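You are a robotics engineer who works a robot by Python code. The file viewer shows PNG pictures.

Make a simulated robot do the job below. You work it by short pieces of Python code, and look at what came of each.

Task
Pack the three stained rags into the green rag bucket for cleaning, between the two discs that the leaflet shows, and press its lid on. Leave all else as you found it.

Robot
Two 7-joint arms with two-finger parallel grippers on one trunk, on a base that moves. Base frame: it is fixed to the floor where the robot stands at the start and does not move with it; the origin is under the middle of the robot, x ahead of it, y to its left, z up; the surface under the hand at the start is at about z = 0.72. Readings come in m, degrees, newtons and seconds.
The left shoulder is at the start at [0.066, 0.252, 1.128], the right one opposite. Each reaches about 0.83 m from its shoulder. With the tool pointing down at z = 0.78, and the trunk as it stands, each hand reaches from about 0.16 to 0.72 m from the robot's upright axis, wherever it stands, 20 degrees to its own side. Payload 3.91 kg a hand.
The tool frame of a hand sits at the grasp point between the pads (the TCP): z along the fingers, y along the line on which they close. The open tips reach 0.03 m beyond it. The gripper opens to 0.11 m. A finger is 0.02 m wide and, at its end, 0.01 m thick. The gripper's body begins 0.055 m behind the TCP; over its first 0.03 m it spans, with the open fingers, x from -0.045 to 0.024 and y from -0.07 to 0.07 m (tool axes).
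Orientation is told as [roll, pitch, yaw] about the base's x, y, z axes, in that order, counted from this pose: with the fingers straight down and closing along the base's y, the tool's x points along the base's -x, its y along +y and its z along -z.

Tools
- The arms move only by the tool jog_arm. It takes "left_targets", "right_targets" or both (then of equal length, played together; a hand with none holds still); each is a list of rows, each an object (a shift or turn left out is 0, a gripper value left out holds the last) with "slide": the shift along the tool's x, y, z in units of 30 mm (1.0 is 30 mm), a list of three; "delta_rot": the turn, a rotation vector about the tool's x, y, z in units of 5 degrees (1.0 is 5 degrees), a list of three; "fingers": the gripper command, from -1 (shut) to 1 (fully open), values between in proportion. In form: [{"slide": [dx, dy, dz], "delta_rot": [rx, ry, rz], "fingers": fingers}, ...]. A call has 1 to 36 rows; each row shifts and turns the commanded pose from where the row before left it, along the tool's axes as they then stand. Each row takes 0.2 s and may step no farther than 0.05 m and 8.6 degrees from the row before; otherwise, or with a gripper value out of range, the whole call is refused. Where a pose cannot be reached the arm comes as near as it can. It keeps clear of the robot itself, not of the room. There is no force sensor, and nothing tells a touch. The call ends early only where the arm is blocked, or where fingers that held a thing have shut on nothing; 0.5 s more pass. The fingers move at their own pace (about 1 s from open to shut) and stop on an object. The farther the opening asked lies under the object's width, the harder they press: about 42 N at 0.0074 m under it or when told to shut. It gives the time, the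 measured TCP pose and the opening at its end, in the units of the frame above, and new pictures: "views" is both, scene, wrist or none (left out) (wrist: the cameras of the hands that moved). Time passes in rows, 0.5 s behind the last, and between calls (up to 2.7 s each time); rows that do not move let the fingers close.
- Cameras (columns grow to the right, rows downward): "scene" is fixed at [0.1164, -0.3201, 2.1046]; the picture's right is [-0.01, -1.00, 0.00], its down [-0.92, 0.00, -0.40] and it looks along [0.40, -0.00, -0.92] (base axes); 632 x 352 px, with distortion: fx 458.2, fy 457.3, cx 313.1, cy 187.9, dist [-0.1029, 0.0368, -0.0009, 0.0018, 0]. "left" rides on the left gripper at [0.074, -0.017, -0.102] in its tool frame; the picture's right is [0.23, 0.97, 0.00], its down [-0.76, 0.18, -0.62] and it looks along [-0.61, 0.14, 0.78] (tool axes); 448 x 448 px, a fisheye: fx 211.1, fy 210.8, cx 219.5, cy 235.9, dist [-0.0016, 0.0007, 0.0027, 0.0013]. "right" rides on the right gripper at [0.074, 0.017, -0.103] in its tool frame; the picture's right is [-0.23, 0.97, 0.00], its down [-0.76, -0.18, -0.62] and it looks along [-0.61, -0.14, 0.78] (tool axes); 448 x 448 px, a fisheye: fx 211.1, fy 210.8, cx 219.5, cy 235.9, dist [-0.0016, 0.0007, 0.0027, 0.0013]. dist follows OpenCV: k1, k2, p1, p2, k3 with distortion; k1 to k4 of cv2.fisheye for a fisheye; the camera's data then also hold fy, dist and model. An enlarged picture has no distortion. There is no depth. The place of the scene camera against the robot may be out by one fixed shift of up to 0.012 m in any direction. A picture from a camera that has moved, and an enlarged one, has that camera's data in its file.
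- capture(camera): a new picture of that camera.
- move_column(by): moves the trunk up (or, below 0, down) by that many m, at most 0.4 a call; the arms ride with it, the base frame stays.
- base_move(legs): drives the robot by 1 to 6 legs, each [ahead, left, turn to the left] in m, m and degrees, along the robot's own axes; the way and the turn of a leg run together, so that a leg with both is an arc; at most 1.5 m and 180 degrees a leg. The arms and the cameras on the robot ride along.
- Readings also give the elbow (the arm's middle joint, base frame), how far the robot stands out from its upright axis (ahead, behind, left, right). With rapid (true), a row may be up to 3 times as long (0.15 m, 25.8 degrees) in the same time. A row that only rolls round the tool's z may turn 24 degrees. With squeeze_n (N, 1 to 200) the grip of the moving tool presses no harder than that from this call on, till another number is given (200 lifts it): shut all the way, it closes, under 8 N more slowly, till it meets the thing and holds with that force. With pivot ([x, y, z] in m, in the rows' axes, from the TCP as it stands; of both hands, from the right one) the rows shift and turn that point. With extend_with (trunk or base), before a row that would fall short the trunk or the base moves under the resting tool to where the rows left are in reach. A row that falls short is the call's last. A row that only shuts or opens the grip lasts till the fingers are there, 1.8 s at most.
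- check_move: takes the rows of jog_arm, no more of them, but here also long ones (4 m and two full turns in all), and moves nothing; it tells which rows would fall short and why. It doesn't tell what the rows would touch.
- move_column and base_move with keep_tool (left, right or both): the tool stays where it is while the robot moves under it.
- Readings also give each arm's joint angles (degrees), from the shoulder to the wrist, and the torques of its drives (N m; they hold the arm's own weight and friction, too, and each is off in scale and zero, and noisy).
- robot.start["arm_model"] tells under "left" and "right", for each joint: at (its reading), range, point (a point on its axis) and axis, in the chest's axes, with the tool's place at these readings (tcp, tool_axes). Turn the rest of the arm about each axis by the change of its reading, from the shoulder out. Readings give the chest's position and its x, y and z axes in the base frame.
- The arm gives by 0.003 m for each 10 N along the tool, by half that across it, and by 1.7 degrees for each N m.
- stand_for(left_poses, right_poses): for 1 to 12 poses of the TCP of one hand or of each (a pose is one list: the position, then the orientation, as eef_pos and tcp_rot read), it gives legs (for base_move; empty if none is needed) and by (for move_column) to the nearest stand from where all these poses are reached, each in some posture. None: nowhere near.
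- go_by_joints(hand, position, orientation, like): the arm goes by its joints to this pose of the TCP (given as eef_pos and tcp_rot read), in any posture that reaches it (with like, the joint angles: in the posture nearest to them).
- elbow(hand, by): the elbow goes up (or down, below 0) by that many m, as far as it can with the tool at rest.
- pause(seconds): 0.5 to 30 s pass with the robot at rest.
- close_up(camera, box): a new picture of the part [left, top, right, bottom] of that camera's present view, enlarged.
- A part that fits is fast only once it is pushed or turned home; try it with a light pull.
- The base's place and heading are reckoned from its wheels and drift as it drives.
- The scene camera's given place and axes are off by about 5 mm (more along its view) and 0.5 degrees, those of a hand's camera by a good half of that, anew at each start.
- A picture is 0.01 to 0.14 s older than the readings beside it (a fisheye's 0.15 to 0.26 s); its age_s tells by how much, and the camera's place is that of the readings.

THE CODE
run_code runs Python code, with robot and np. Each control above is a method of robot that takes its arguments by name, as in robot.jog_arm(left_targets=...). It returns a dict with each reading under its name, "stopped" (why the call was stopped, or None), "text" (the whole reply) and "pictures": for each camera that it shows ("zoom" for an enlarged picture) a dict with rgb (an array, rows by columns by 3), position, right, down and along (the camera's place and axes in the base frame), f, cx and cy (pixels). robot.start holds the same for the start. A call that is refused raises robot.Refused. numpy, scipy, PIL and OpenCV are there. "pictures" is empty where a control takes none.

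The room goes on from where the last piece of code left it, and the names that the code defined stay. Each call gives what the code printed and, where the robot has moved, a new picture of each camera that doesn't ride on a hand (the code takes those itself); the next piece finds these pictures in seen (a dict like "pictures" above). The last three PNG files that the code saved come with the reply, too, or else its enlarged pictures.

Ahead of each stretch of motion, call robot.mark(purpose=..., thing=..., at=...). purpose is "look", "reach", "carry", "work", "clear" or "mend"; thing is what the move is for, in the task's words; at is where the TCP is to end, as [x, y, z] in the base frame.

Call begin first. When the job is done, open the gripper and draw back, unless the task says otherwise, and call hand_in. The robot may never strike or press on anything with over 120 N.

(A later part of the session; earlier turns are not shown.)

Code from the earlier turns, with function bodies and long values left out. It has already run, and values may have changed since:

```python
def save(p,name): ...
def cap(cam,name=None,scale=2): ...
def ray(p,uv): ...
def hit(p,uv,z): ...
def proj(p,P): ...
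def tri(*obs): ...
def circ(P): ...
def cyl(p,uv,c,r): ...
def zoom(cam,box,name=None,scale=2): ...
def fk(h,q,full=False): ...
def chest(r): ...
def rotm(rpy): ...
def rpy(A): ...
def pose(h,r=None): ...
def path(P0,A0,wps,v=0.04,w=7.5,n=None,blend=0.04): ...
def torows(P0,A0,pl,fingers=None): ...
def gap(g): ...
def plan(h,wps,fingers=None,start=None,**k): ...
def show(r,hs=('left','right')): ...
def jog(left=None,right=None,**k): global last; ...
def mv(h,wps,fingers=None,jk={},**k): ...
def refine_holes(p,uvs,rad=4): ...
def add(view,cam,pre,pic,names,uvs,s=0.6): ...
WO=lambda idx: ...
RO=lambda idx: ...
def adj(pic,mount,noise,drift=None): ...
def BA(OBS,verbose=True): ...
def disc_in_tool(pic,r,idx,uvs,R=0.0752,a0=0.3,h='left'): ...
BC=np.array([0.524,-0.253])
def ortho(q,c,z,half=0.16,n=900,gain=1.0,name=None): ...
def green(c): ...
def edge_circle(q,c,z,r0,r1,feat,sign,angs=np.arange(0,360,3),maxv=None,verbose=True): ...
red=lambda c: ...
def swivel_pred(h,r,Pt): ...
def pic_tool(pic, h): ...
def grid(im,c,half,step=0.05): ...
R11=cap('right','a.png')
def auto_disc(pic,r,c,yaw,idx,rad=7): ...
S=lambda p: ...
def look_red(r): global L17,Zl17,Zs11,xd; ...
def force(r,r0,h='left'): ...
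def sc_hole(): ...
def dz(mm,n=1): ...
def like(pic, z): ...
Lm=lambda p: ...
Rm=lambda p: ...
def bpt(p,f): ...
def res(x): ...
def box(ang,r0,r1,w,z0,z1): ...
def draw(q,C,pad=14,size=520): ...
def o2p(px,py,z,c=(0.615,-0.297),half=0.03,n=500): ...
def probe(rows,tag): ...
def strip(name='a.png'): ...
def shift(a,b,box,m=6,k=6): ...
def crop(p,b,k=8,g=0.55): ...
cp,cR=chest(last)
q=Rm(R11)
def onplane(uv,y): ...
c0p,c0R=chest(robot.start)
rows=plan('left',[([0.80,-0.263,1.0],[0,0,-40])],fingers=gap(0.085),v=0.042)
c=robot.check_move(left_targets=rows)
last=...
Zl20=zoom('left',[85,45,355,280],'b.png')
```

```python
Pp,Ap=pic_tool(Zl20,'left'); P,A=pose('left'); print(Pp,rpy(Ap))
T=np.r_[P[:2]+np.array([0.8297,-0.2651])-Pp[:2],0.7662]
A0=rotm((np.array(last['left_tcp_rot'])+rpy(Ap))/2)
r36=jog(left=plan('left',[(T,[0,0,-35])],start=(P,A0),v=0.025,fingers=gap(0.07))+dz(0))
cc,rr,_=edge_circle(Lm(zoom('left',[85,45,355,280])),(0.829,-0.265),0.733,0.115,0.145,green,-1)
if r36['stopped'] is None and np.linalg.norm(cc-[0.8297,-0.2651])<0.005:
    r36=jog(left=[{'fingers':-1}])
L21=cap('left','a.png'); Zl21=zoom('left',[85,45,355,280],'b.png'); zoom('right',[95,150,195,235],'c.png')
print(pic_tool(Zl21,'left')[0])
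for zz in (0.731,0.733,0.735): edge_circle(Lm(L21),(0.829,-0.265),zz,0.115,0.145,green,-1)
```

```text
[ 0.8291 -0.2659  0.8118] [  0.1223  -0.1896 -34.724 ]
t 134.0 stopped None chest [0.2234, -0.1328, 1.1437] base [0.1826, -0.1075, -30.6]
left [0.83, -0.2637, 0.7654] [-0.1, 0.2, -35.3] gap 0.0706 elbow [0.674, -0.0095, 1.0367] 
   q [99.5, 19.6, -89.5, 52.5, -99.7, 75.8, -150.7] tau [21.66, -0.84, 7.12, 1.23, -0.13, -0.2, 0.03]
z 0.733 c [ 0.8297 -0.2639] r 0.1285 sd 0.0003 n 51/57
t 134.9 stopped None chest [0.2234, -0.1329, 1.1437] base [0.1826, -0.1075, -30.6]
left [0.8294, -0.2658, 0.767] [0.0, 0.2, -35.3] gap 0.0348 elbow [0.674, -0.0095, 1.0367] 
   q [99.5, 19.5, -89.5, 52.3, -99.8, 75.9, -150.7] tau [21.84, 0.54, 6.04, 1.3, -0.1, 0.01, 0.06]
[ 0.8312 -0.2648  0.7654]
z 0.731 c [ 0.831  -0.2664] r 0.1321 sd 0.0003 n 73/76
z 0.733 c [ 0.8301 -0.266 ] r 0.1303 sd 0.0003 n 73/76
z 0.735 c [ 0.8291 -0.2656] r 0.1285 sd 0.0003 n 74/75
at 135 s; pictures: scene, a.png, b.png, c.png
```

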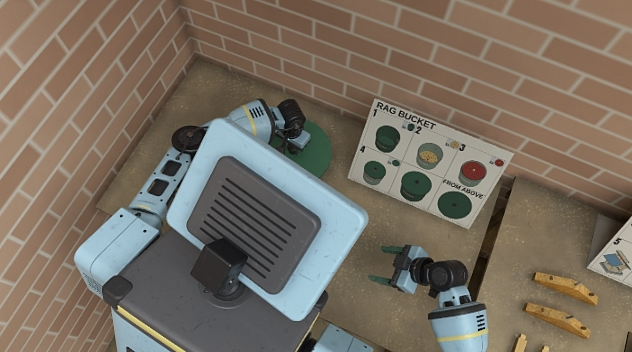

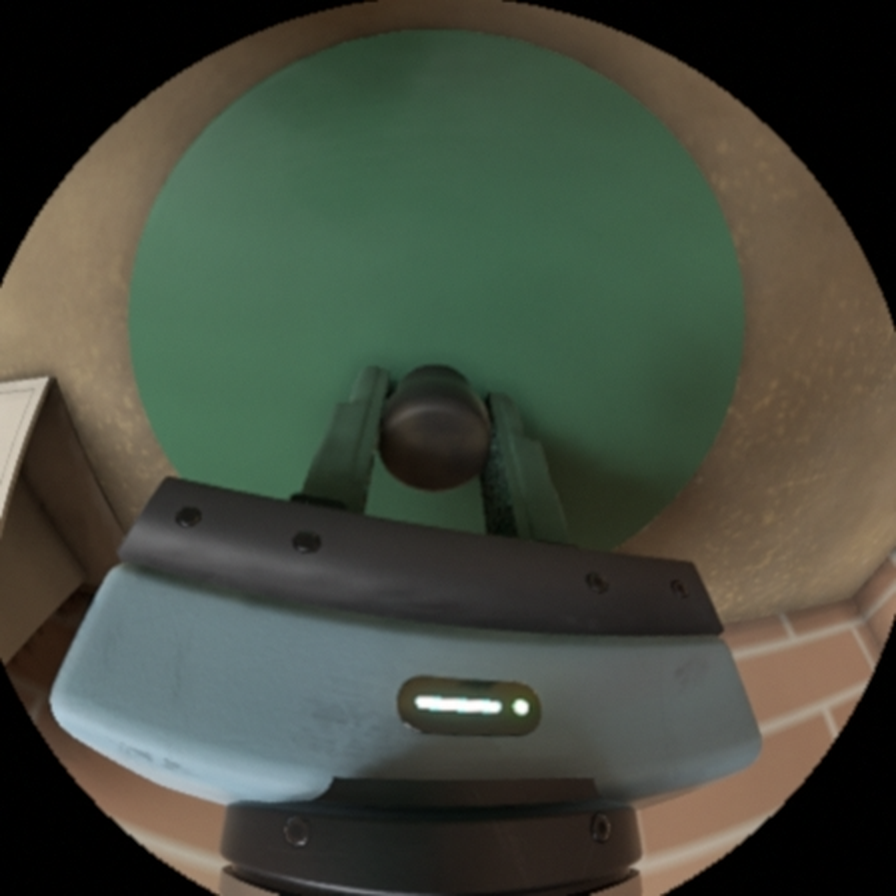

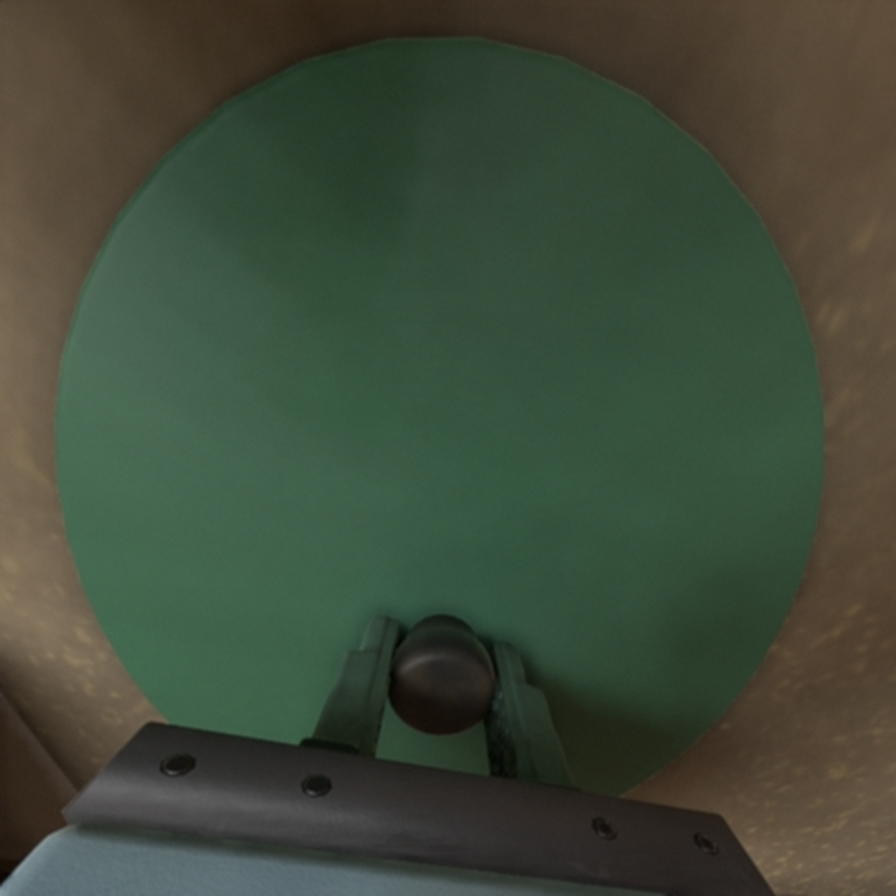

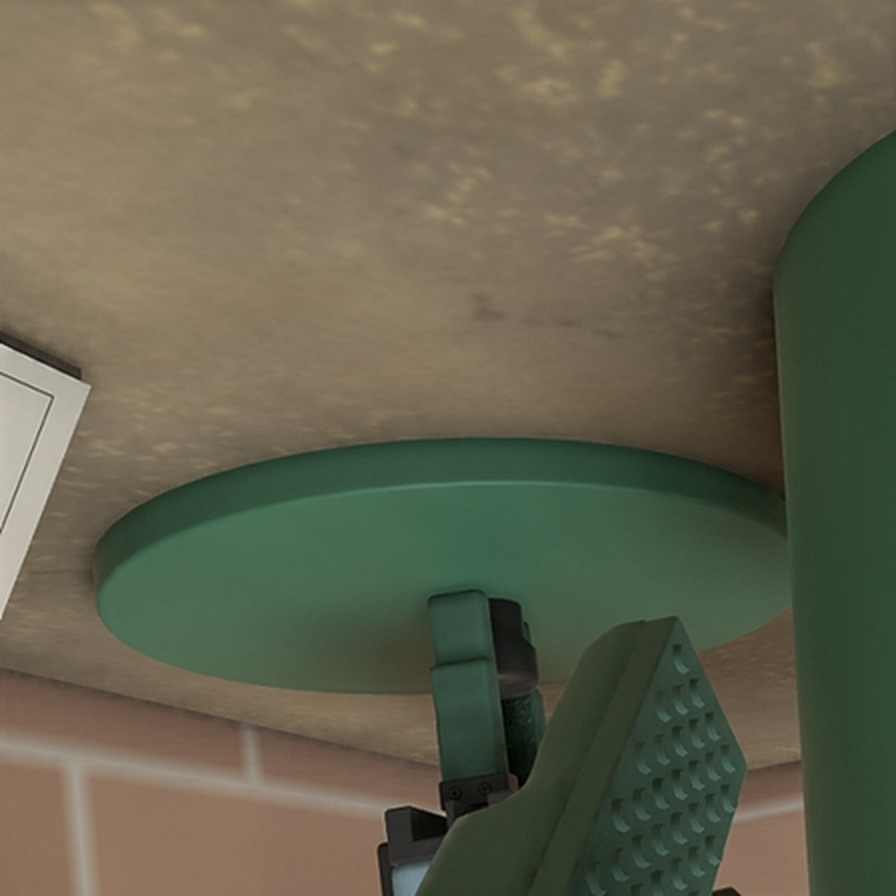

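```python
P,A=pose('left')
rows=plan('left',[([0.826,-0.265,1.02],[0,0,15]),([0.70,-0.26,1.02],[0,0,40])],v=0.038,blend=0.03)+dz(0)
c=robot.check_move(left_targets=plan('left',[([0.826,-0.265,1.02],[0,0,15]),([0.70,-0.26,1.02],[0,0,40]),([0.522,-0.252,1.02],None),([0.522,-0.252,0.96],None)])); print(c['text'])
if 'every row' in c['text']:
    robot.mark(purpose='carry',thing='lid',at=[0.522,-0.252,0.983])
    r37=jog(left=rows)
    L22=cap('left','a.png'); Zl22=zoom('left',[300,60,440,280],'b.png')
    Pp,Ap=pic_tool(L22,'left'); print(Pp,rpy(Ap))
    edge_circle(Lm(L22),Pp[:2],Pp[2]-0.0324,0.115,0.145,green,-1)
    ortho(Lm(Zl22),BC,0.947,name='c.png',gain=1.3)
    for z in (0.944,0.947,0.95): edge_circle(Lm(Zl22),BC,z,0.116,0.136,green,-1,angs=np.arange(70,290,2.))
```

```text
every row is in reach
t 137.9 stopped None chest [0.2235, -0.1327, 1.1437] base [0.1826, -0.1075, -30.6]
left [0.6999, -0.2582, 1.0195] [-0.1, 0.1, 40.1] gap 0.0348 elbow [0.7009, 0.0446, 1.1441] 
   q [118.2, 30.4, -78.7, 95.3, -87.9, 101.5, -44.1] tau [19.01, -1.27, 10.17, -0.14, 0.04, -0.18, -0.06]
[ 0.7018 -0.2569  1.0186] [-0.1334  0.2153 40.2141]
z 0.98618883438 c [ 0.7024 -0.2586] r 0.1300 sd 0.0004 n 68/73
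z 0.944 c [ 0.5166 -0.2546] r 0.1308 sd 0.0004 n 34/35
z 0.947 c [ 0.5191 -0.2564] r 0.1294 sd 0.0002 n 33/34
z 0.95 c [ 0.5214 -0.257 ] r 0.1268 sd 0.0003 n 33/34
at 138 s; pictures: scene, a.png, b.png, c.png
```

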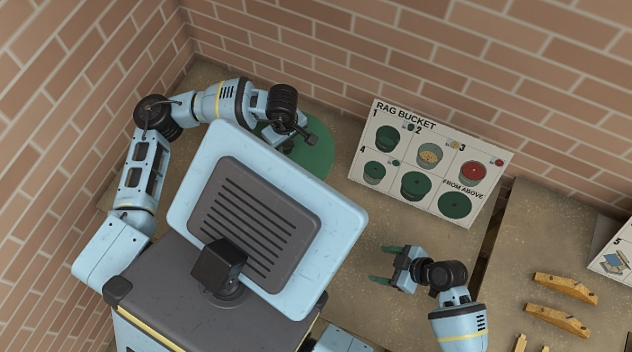

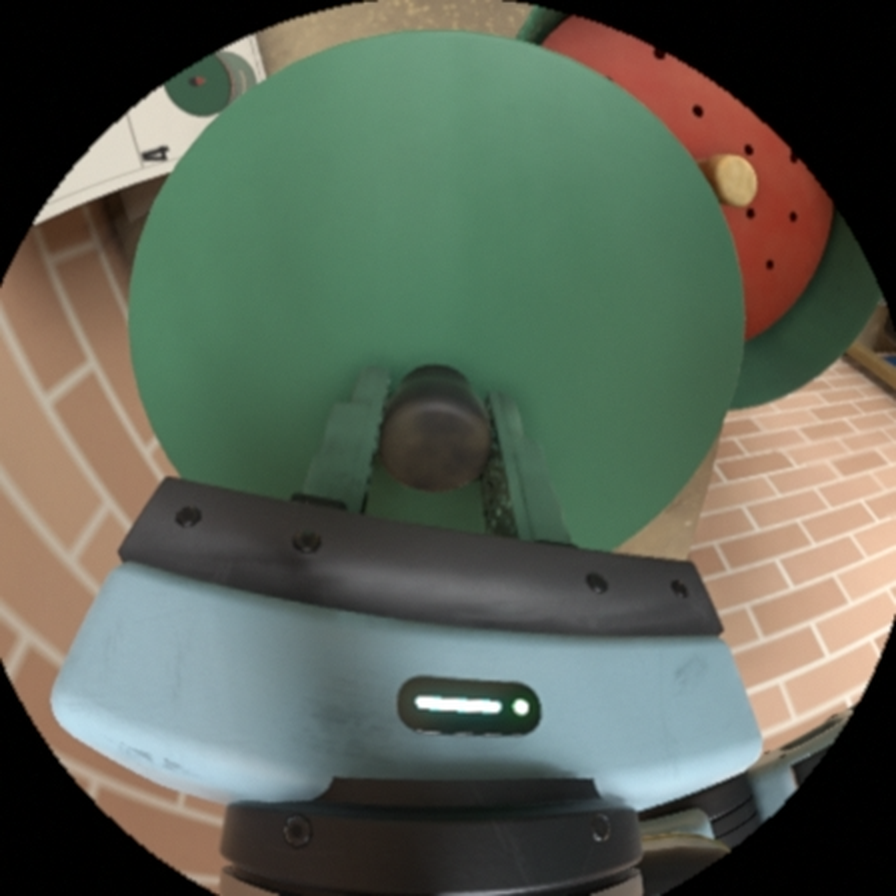

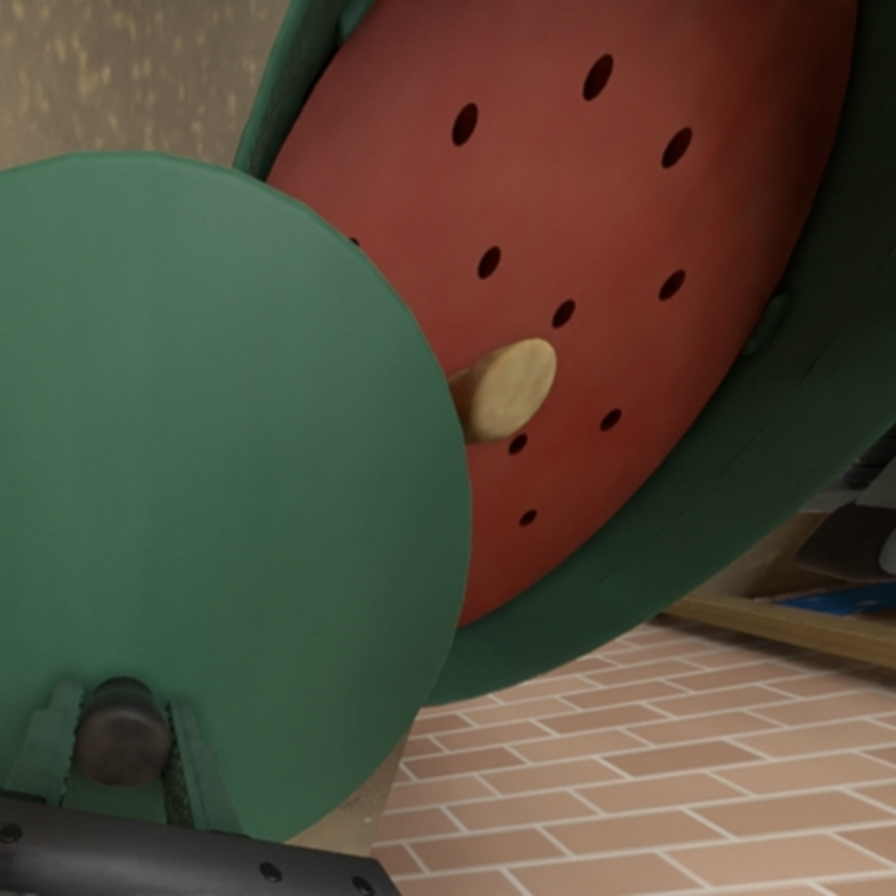

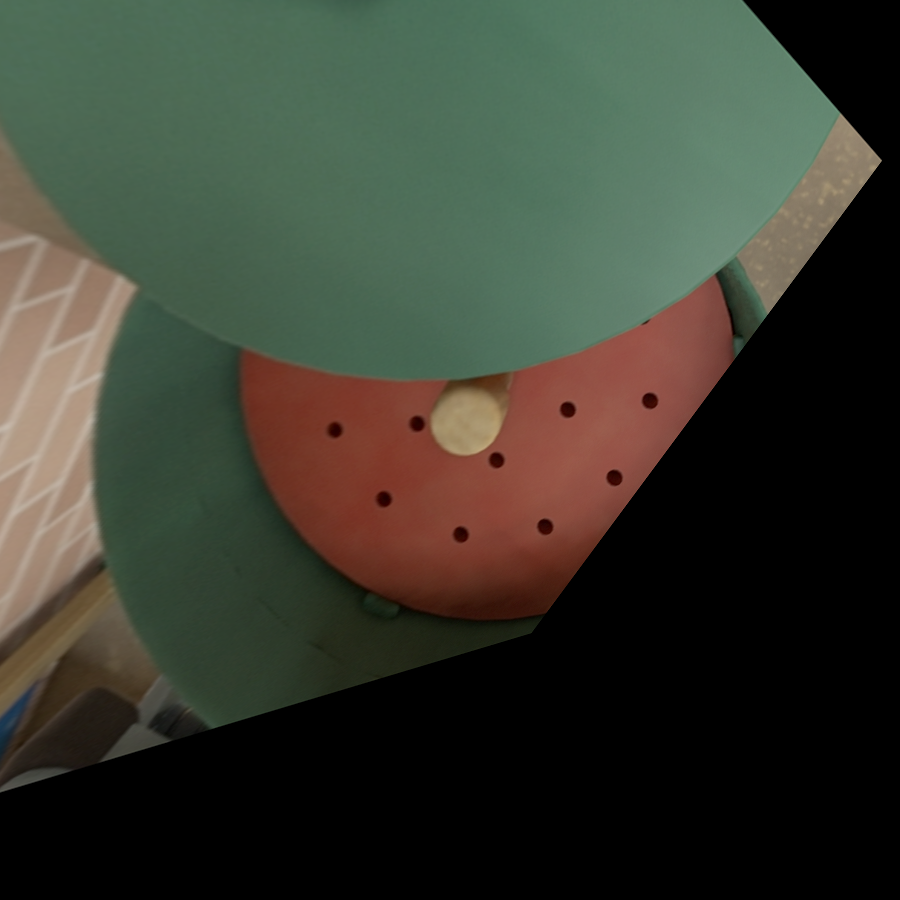

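```python
xb=disc_in_tool(Zl22,r37,[7,6,5,4,3,2],np.array([(528,517),(611,419),(672,284),(677,147),(598,76),(465,123)])/2-.25,a0=-0.7)
for z in (0.893,0.896,0.899): edge_circle(Lm(Zl22),BC,z,0.105,0.124,green,1,angs=np.arange(90,300,2.))
edge_circle(Lm(Zl22),Pp[:2],Pp[2]-0.0324,0.12,0.14,green,-1);
print(hit(Lm(Zl22),(513/2,390/2),xb[2]+0.031))
```

```text
centre [ 0.5208 -0.2521  0.8949] rel TCP (base axes) [-0.1791  0.0061 -0.1246] tool [0.1329 0.1203 0.1246] tilt [ 0.285  -0.0178] yaw -39.89232125474701 rms 0.08311997938122602
z 0.893 c [ 0.5205 -0.2507] r 0.1158 sd 0.0003 n 57/57
z 0.896 c [ 0.5221 -0.2517] r 0.1143 sd 0.0003 n 55/55
z 0.899 c [ 0.5239 -0.2525] r 0.1128 sd 0.0003 n 52/53
z 0.98618883438 c [ 0.702  -0.2584] r 0.1298 sd 0.0003 n 44/46
[ 0.5194 -0.2516  0.9259]
at 138 s; pictures: none, as the robot has not moved
```

```python
A0=rotm((np.array(last['left_tcp_rot'])+rpy(Ap))/2); P=Pp.copy()
T=P+[-0.1812,0.0065,0]
r38=jog(left=plan('left',[(T,None),(T+[0,0,-0.0186],None)],start=(P,A0),v=0.033,blend=0.012)+dz(0))
Zr21=zoom('right',[155,175,305,285],'a.png'); Zr22=zoom('right',[160,225,205,275],'b.png'); L23=cap('left','c.png')
```

```text
t 140.3 stopped None chest [0.2255, -0.1328, 1.1424] base [0.1826, -0.1075, -30.6]
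left [0.5178, -0.2533, 1.0008] [-0.1, 0.2, 40.1] gap 0.0348 elbow [0.6939, -0.0044, 1.146] 
   q [117.7, 22.1, -79.7, 121.7, -84.1, 98.5, -9.3] tau [16.34, -0.83, 9.48, -1.29, 0.01, -0.04, 0.05]
at 140 s; pictures: scene, a.png, b.png, c.png
```

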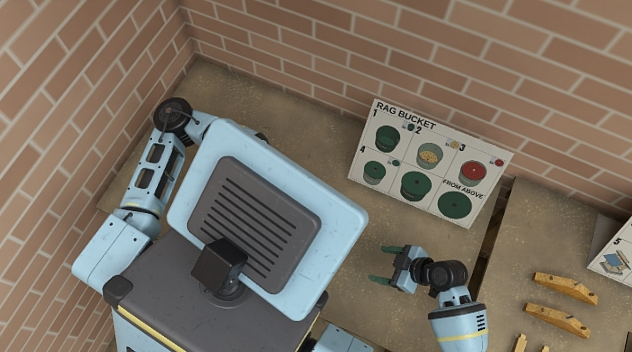

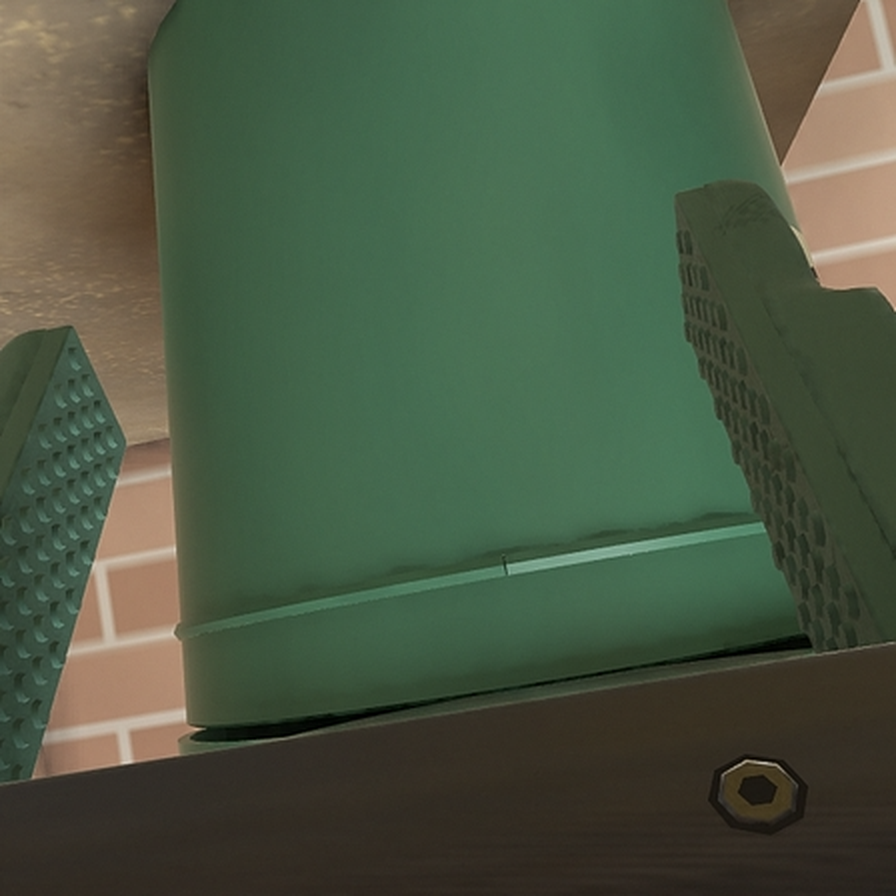

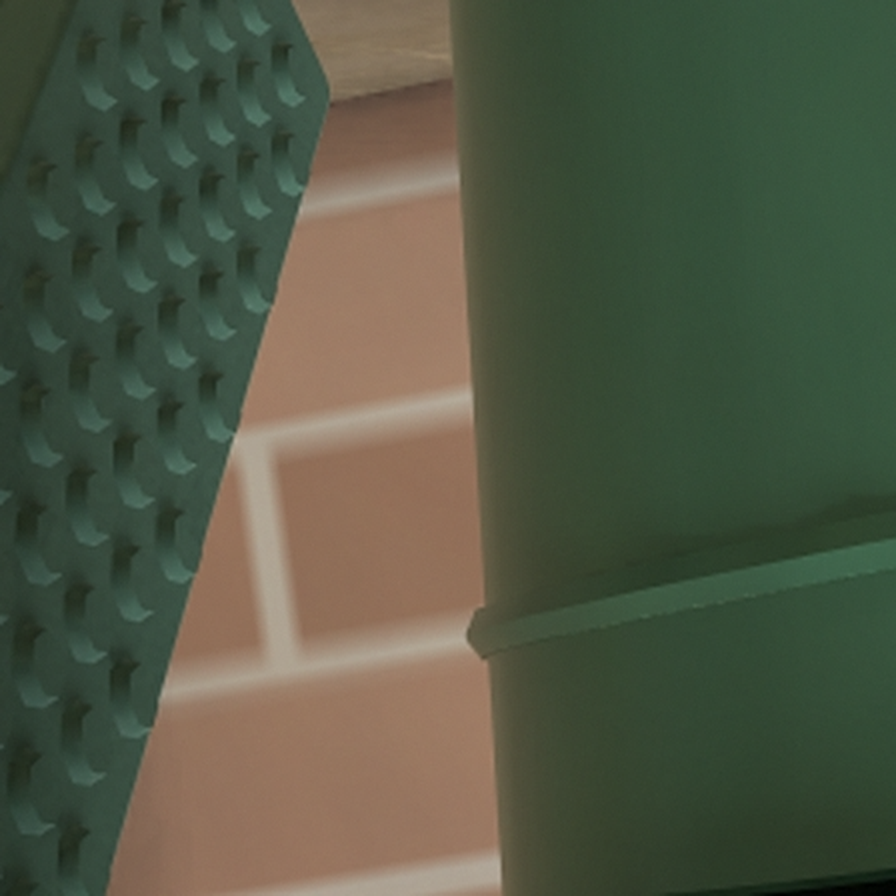

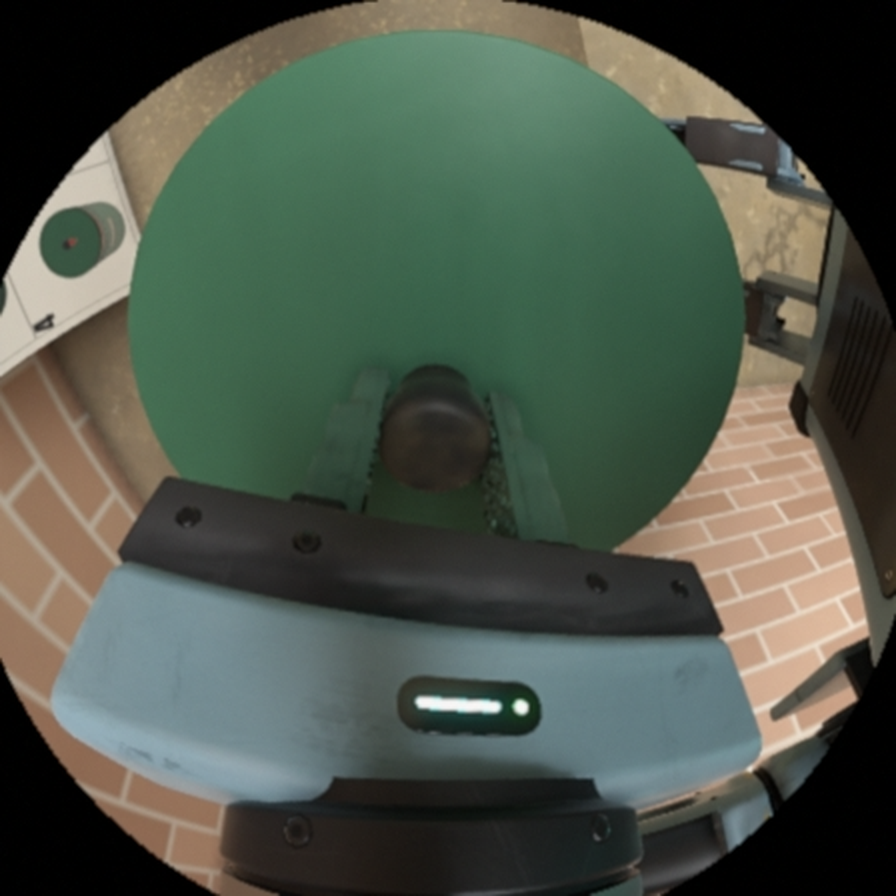

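```python
Zr23=zoom('right',[160,255,205,300],'a.png'); print(pic_tool(L23,'left')[0],rpy(pic_tool(L23,'left')[1]))
q=Rm(Zr21)
def tang(q,uv,c=BC):
    d=ray(q,uv)[0]; o=q['position']; t=((np.array(c)-o[:2])@d[:2])/(d[:2]@d[:2]); P=o+t*d; v=P[:2]-c; return round(np.linalg.norm(v),4),round(P[2],4),round(np.degrees(np.arctan2(v[1],v[0])))
print(tang(q,(189/2,724/2)),tang(q,(178.5/2,742/2)),q['position'])
print(robot.check_move(right_targets=[{'slide':[0,0,0]}])['text'])
zoom('left',[380,150,448,300],'b.png');
```

```text
[ 0.5178 -0.2533  0.9997] [-0.0853  0.3121 40.1238]
(np.float64(0.1225), np.float64(0.9495), -45) (np.float64(0.1267), np.float64(0.9546), -45) [ 0.3326 -0.6226  0.9296]
every row is in reach
at 140 s; pictures: scene, a.png, b.png
```

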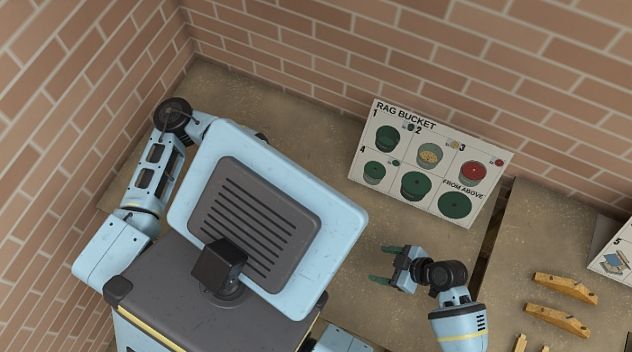

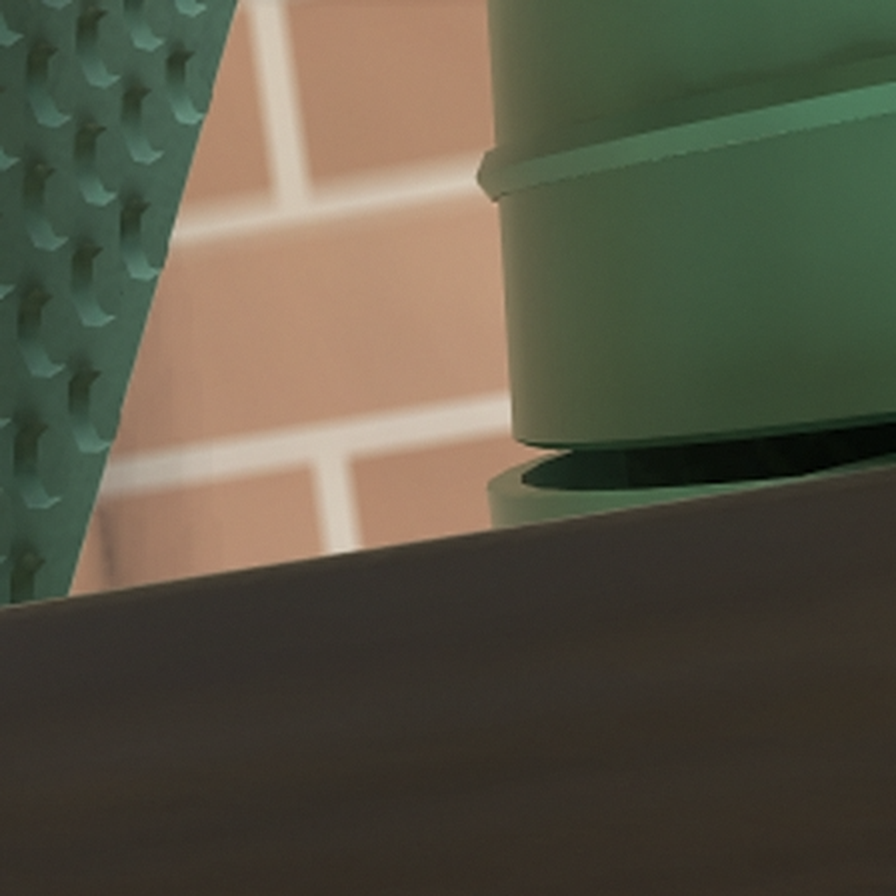

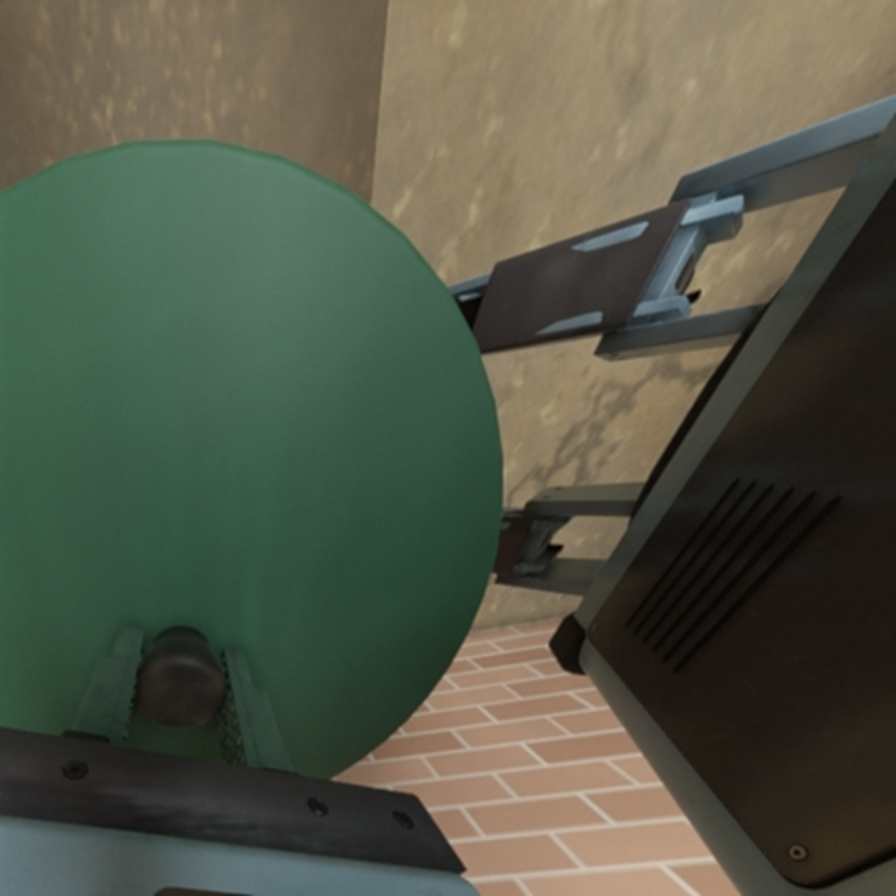

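```python
P,A=pose('left'); A0=rotm([-0.1,0.22,40.1]); d=np.array([0.0023,0.0009,0])
robot.mark(purpose='work',thing='lid',at=[0.520,-0.2524,0.983])
r39=jog(left=plan('left',[(P+d+[0,0,-0.002],None),(P+d+[0,0,-0.013],None)],start=(P,A0),v=0.004,blend=0.001)+dz(0))
def lidlook(r):
    global Zr21,Zr23,L23
    Zr21=zoom('right',[155,195,305,305],'a.png'); Zr23=zoom('right',[160,255,205,300],'b.png'); L23=cap('left','c.png')
    Pp,Ap=pic_tool(L23,'left'); print(Pp,rpy(Ap),'force',force(r,r38))
    cc,rr,_=edge_circle(Lm(L23),Pp[:2],Pp[2]-0.0324,0.115,0.145,green,-1); print('lid in hand',cc-Pp[:2])
lidlook(r39)
```

```text
t 141.8 stopped None chest [0.2245, -0.1323, 1.1419] base [0.1826, -0.1076, -30.6]
left [0.5212, -0.2534, 0.9927] [0.4, -1.1, 40.0] gap 0.0348 elbow [0.6938, -0.0067, 1.1353] 
   q [117.1, 21.7, -80.9, 121.2, -85.1, 98.9, -9.6] tau [13.03, -0.02, 6.24, -0.36, -0.22, -0.39, 0.05]
[ 0.5214 -0.2526  0.99  ] [ 0.2965 -0.9744 40.1118] force [  0.3201   1.7562 -10.4397]
z 0.957566540165 c [ 0.5242 -0.2521] r 0.1294 sd 0.0005 n 60/77
lid in hand [0.0028 0.0006]
at 142 s; pictures: scene, a.png, b.png, c.png
```

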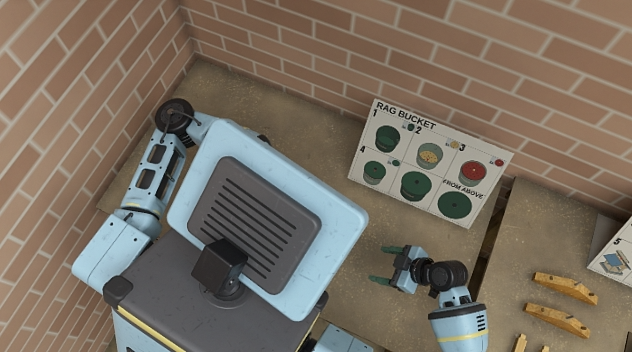

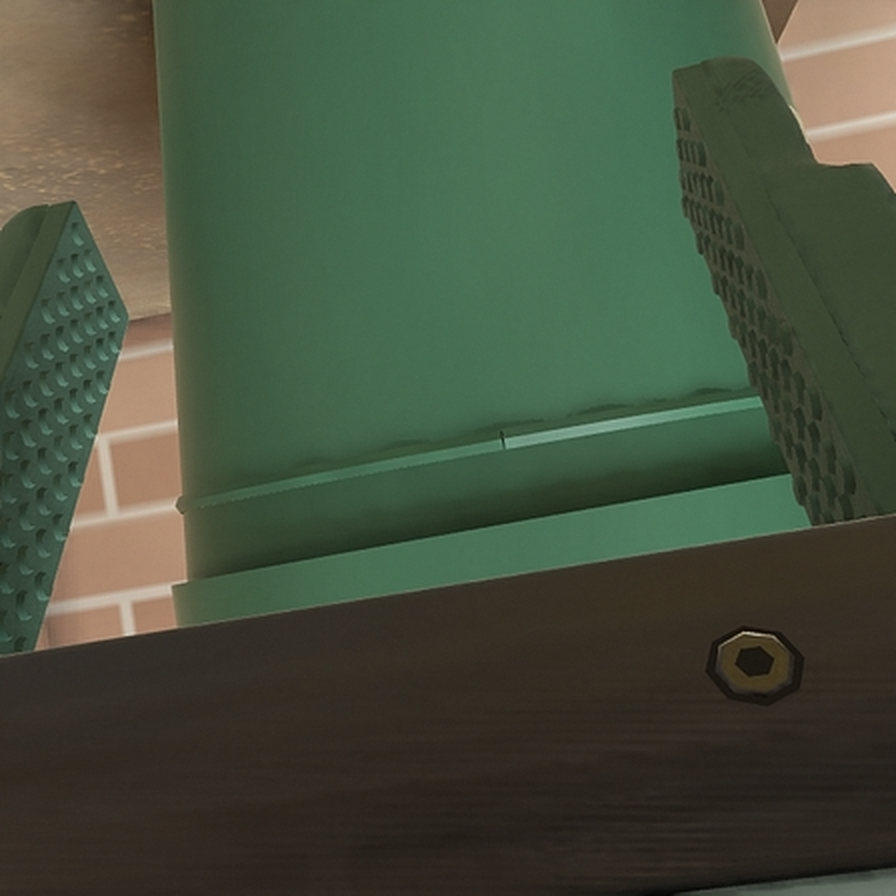

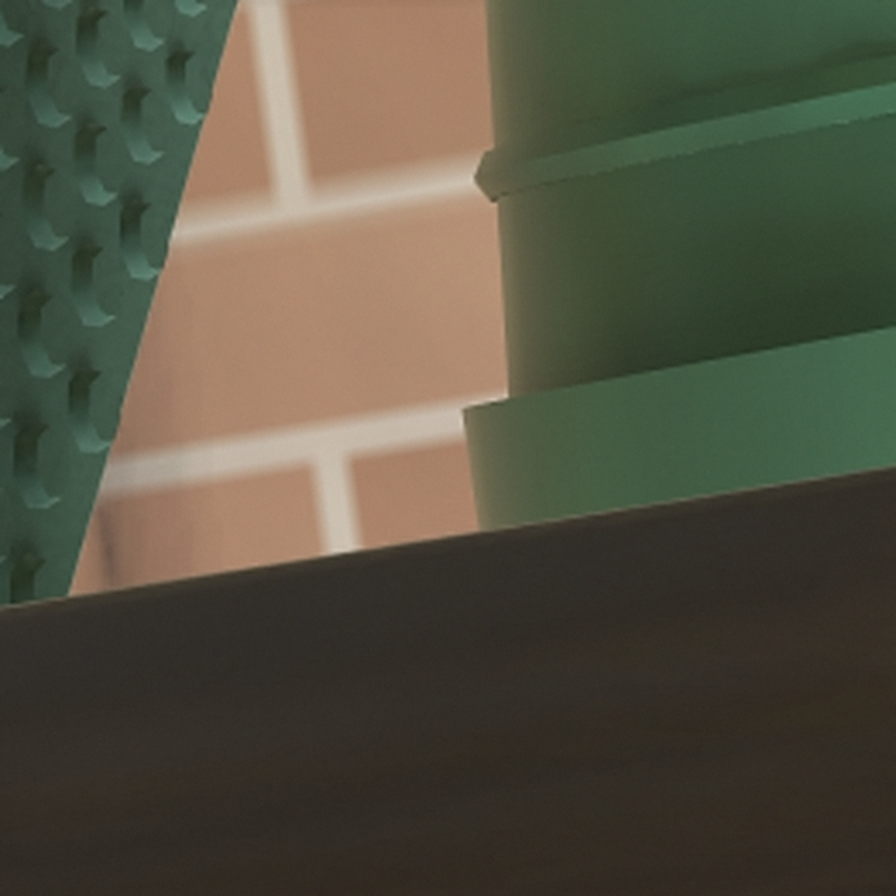

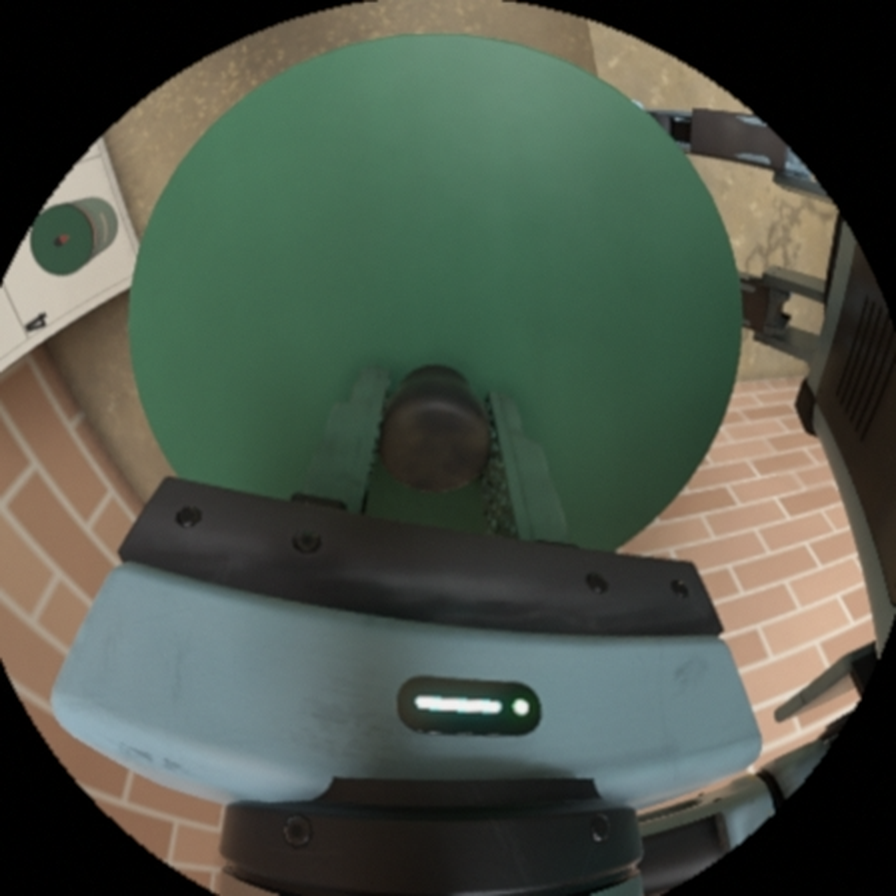

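```python
P,A=pose('left'); d=0.002*np.array([np.cos(np.radians(58)),np.sin(np.radians(58)),0])
robot.mark(purpose='mend',thing='lid',at=[0.5212,-0.2507,0.983])
rows=torows(P,A0,[(P+d*0.2+[0,0,0.003],A0),(P+d*0.8+[0,0,0.005],A0),(P+d+[0,0,0.004],A0),(P+d+[0,0,0.0015],A0),(P+d+[0,0,-0.001],A0)])
r40=jog(left=rows+dz(0)); lidlook(r40)
```

```text
t 143.2 stopped None chest [0.2256, -0.1334, 1.1424] base [0.1826, -0.1075, -30.6]
left [0.5222, -0.2515, 0.9862] [-0.2, 0.4, 40.0] gap 0.0348 elbow [0.695, 0.0054, 1.1322] 
   q [116.1, 23.2, -80.7, 122.3, -86.1, 97.6, -10.1] tau [15.6, -0.67, 8.63, -0.67, -0.06, -0.29, -0.08]
[ 0.5227 -0.2499  0.9845] [-0.1711  0.5198 40.1971] force [-0.5566  0.9566 -2.2267]
z 0.9520746200249999 c [ 0.5248 -0.2514] r 0.1295 sd 0.0005 n 70/76
lid in hand [ 0.002  -0.0015]
at 143 s; pictures: scene, a.png, b.png, c.png
```

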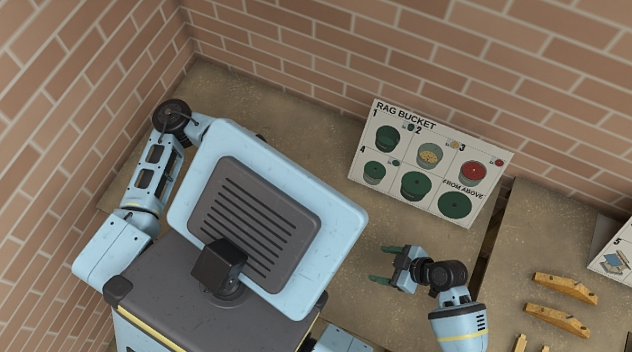

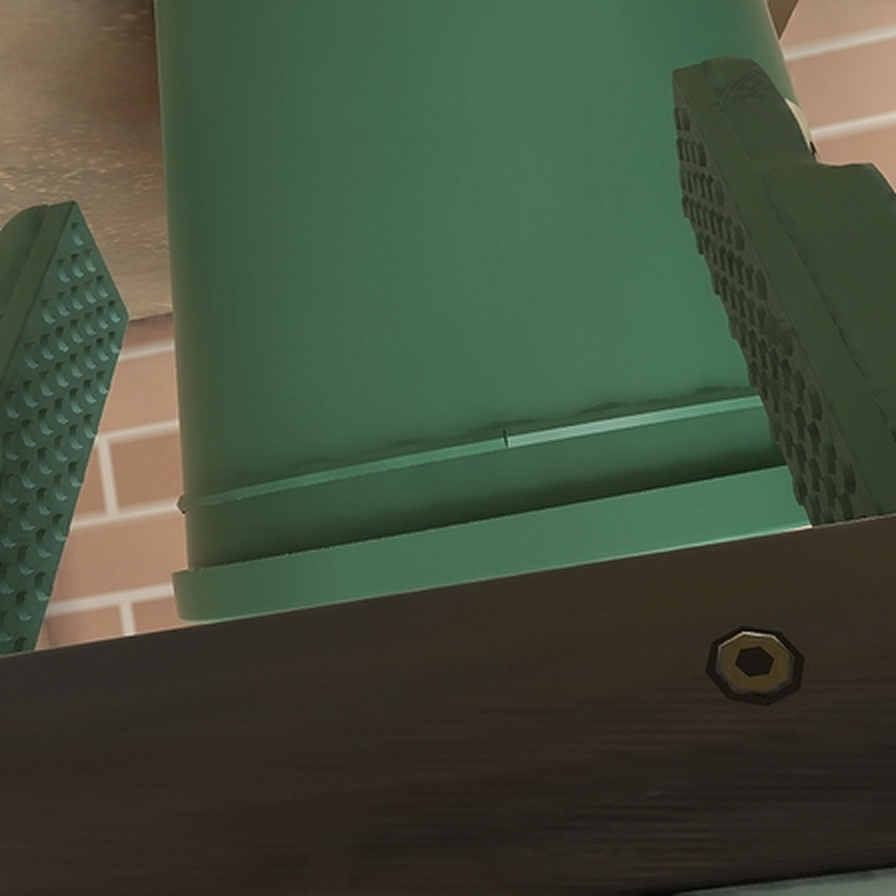

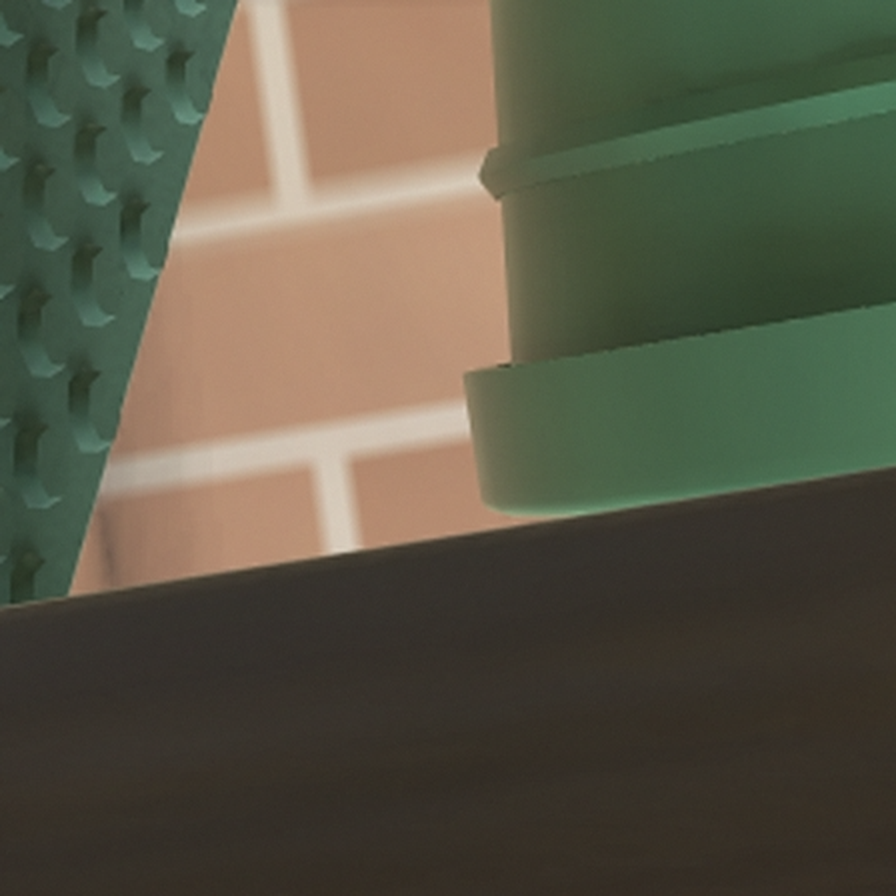

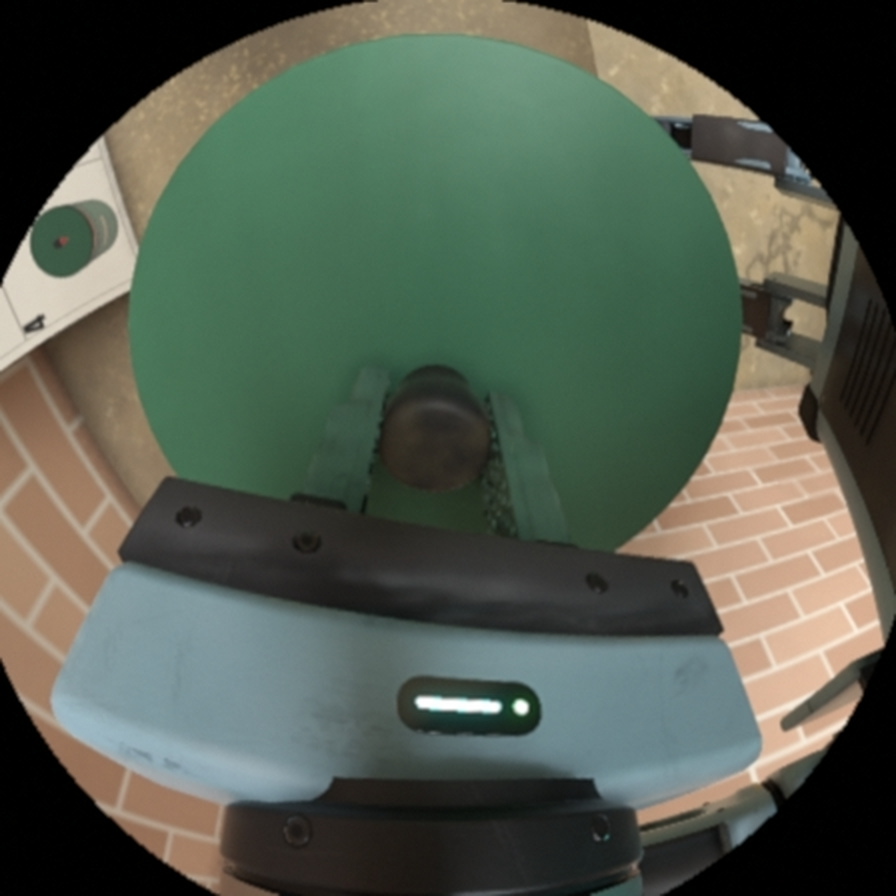

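```python
robot.mark(purpose='work',thing='lid',at=[0.522,-0.251,0.982])
r41=jog(left=dz(-15,4)+dz(0)); lidlook(r41); Zp1=Zr23
```

```text
t 144.3 stopped None chest [0.2237, -0.1315, 1.1431] base [0.1827, -0.1075, -30.6]
left [0.5225, -0.2503, 0.9846] [-0.3, 0.2, 40.2] gap 0.0348 elbow [0.6957, 0.004, 1.1348] 
   q [116.2, 23.3, -81.6, 122.2, -86.6, 96.9, -10.2] tau [6.06, -2.8, -0.53, 1.31, 0.19, -1.48, -0.06]
[ 0.5248 -0.2488  0.9829] [-0.3147  0.3485 40.2419] force [ -6.6033  -0.872  -32.7157]
z 0.9504582251950001 c [ 0.5257 -0.2513] r 0.1294 sd 0.0004 n 69/76
lid in hand [ 0.0009 -0.0025]
at 144 s; pictures: scene, a.png, b.png, c.png
```

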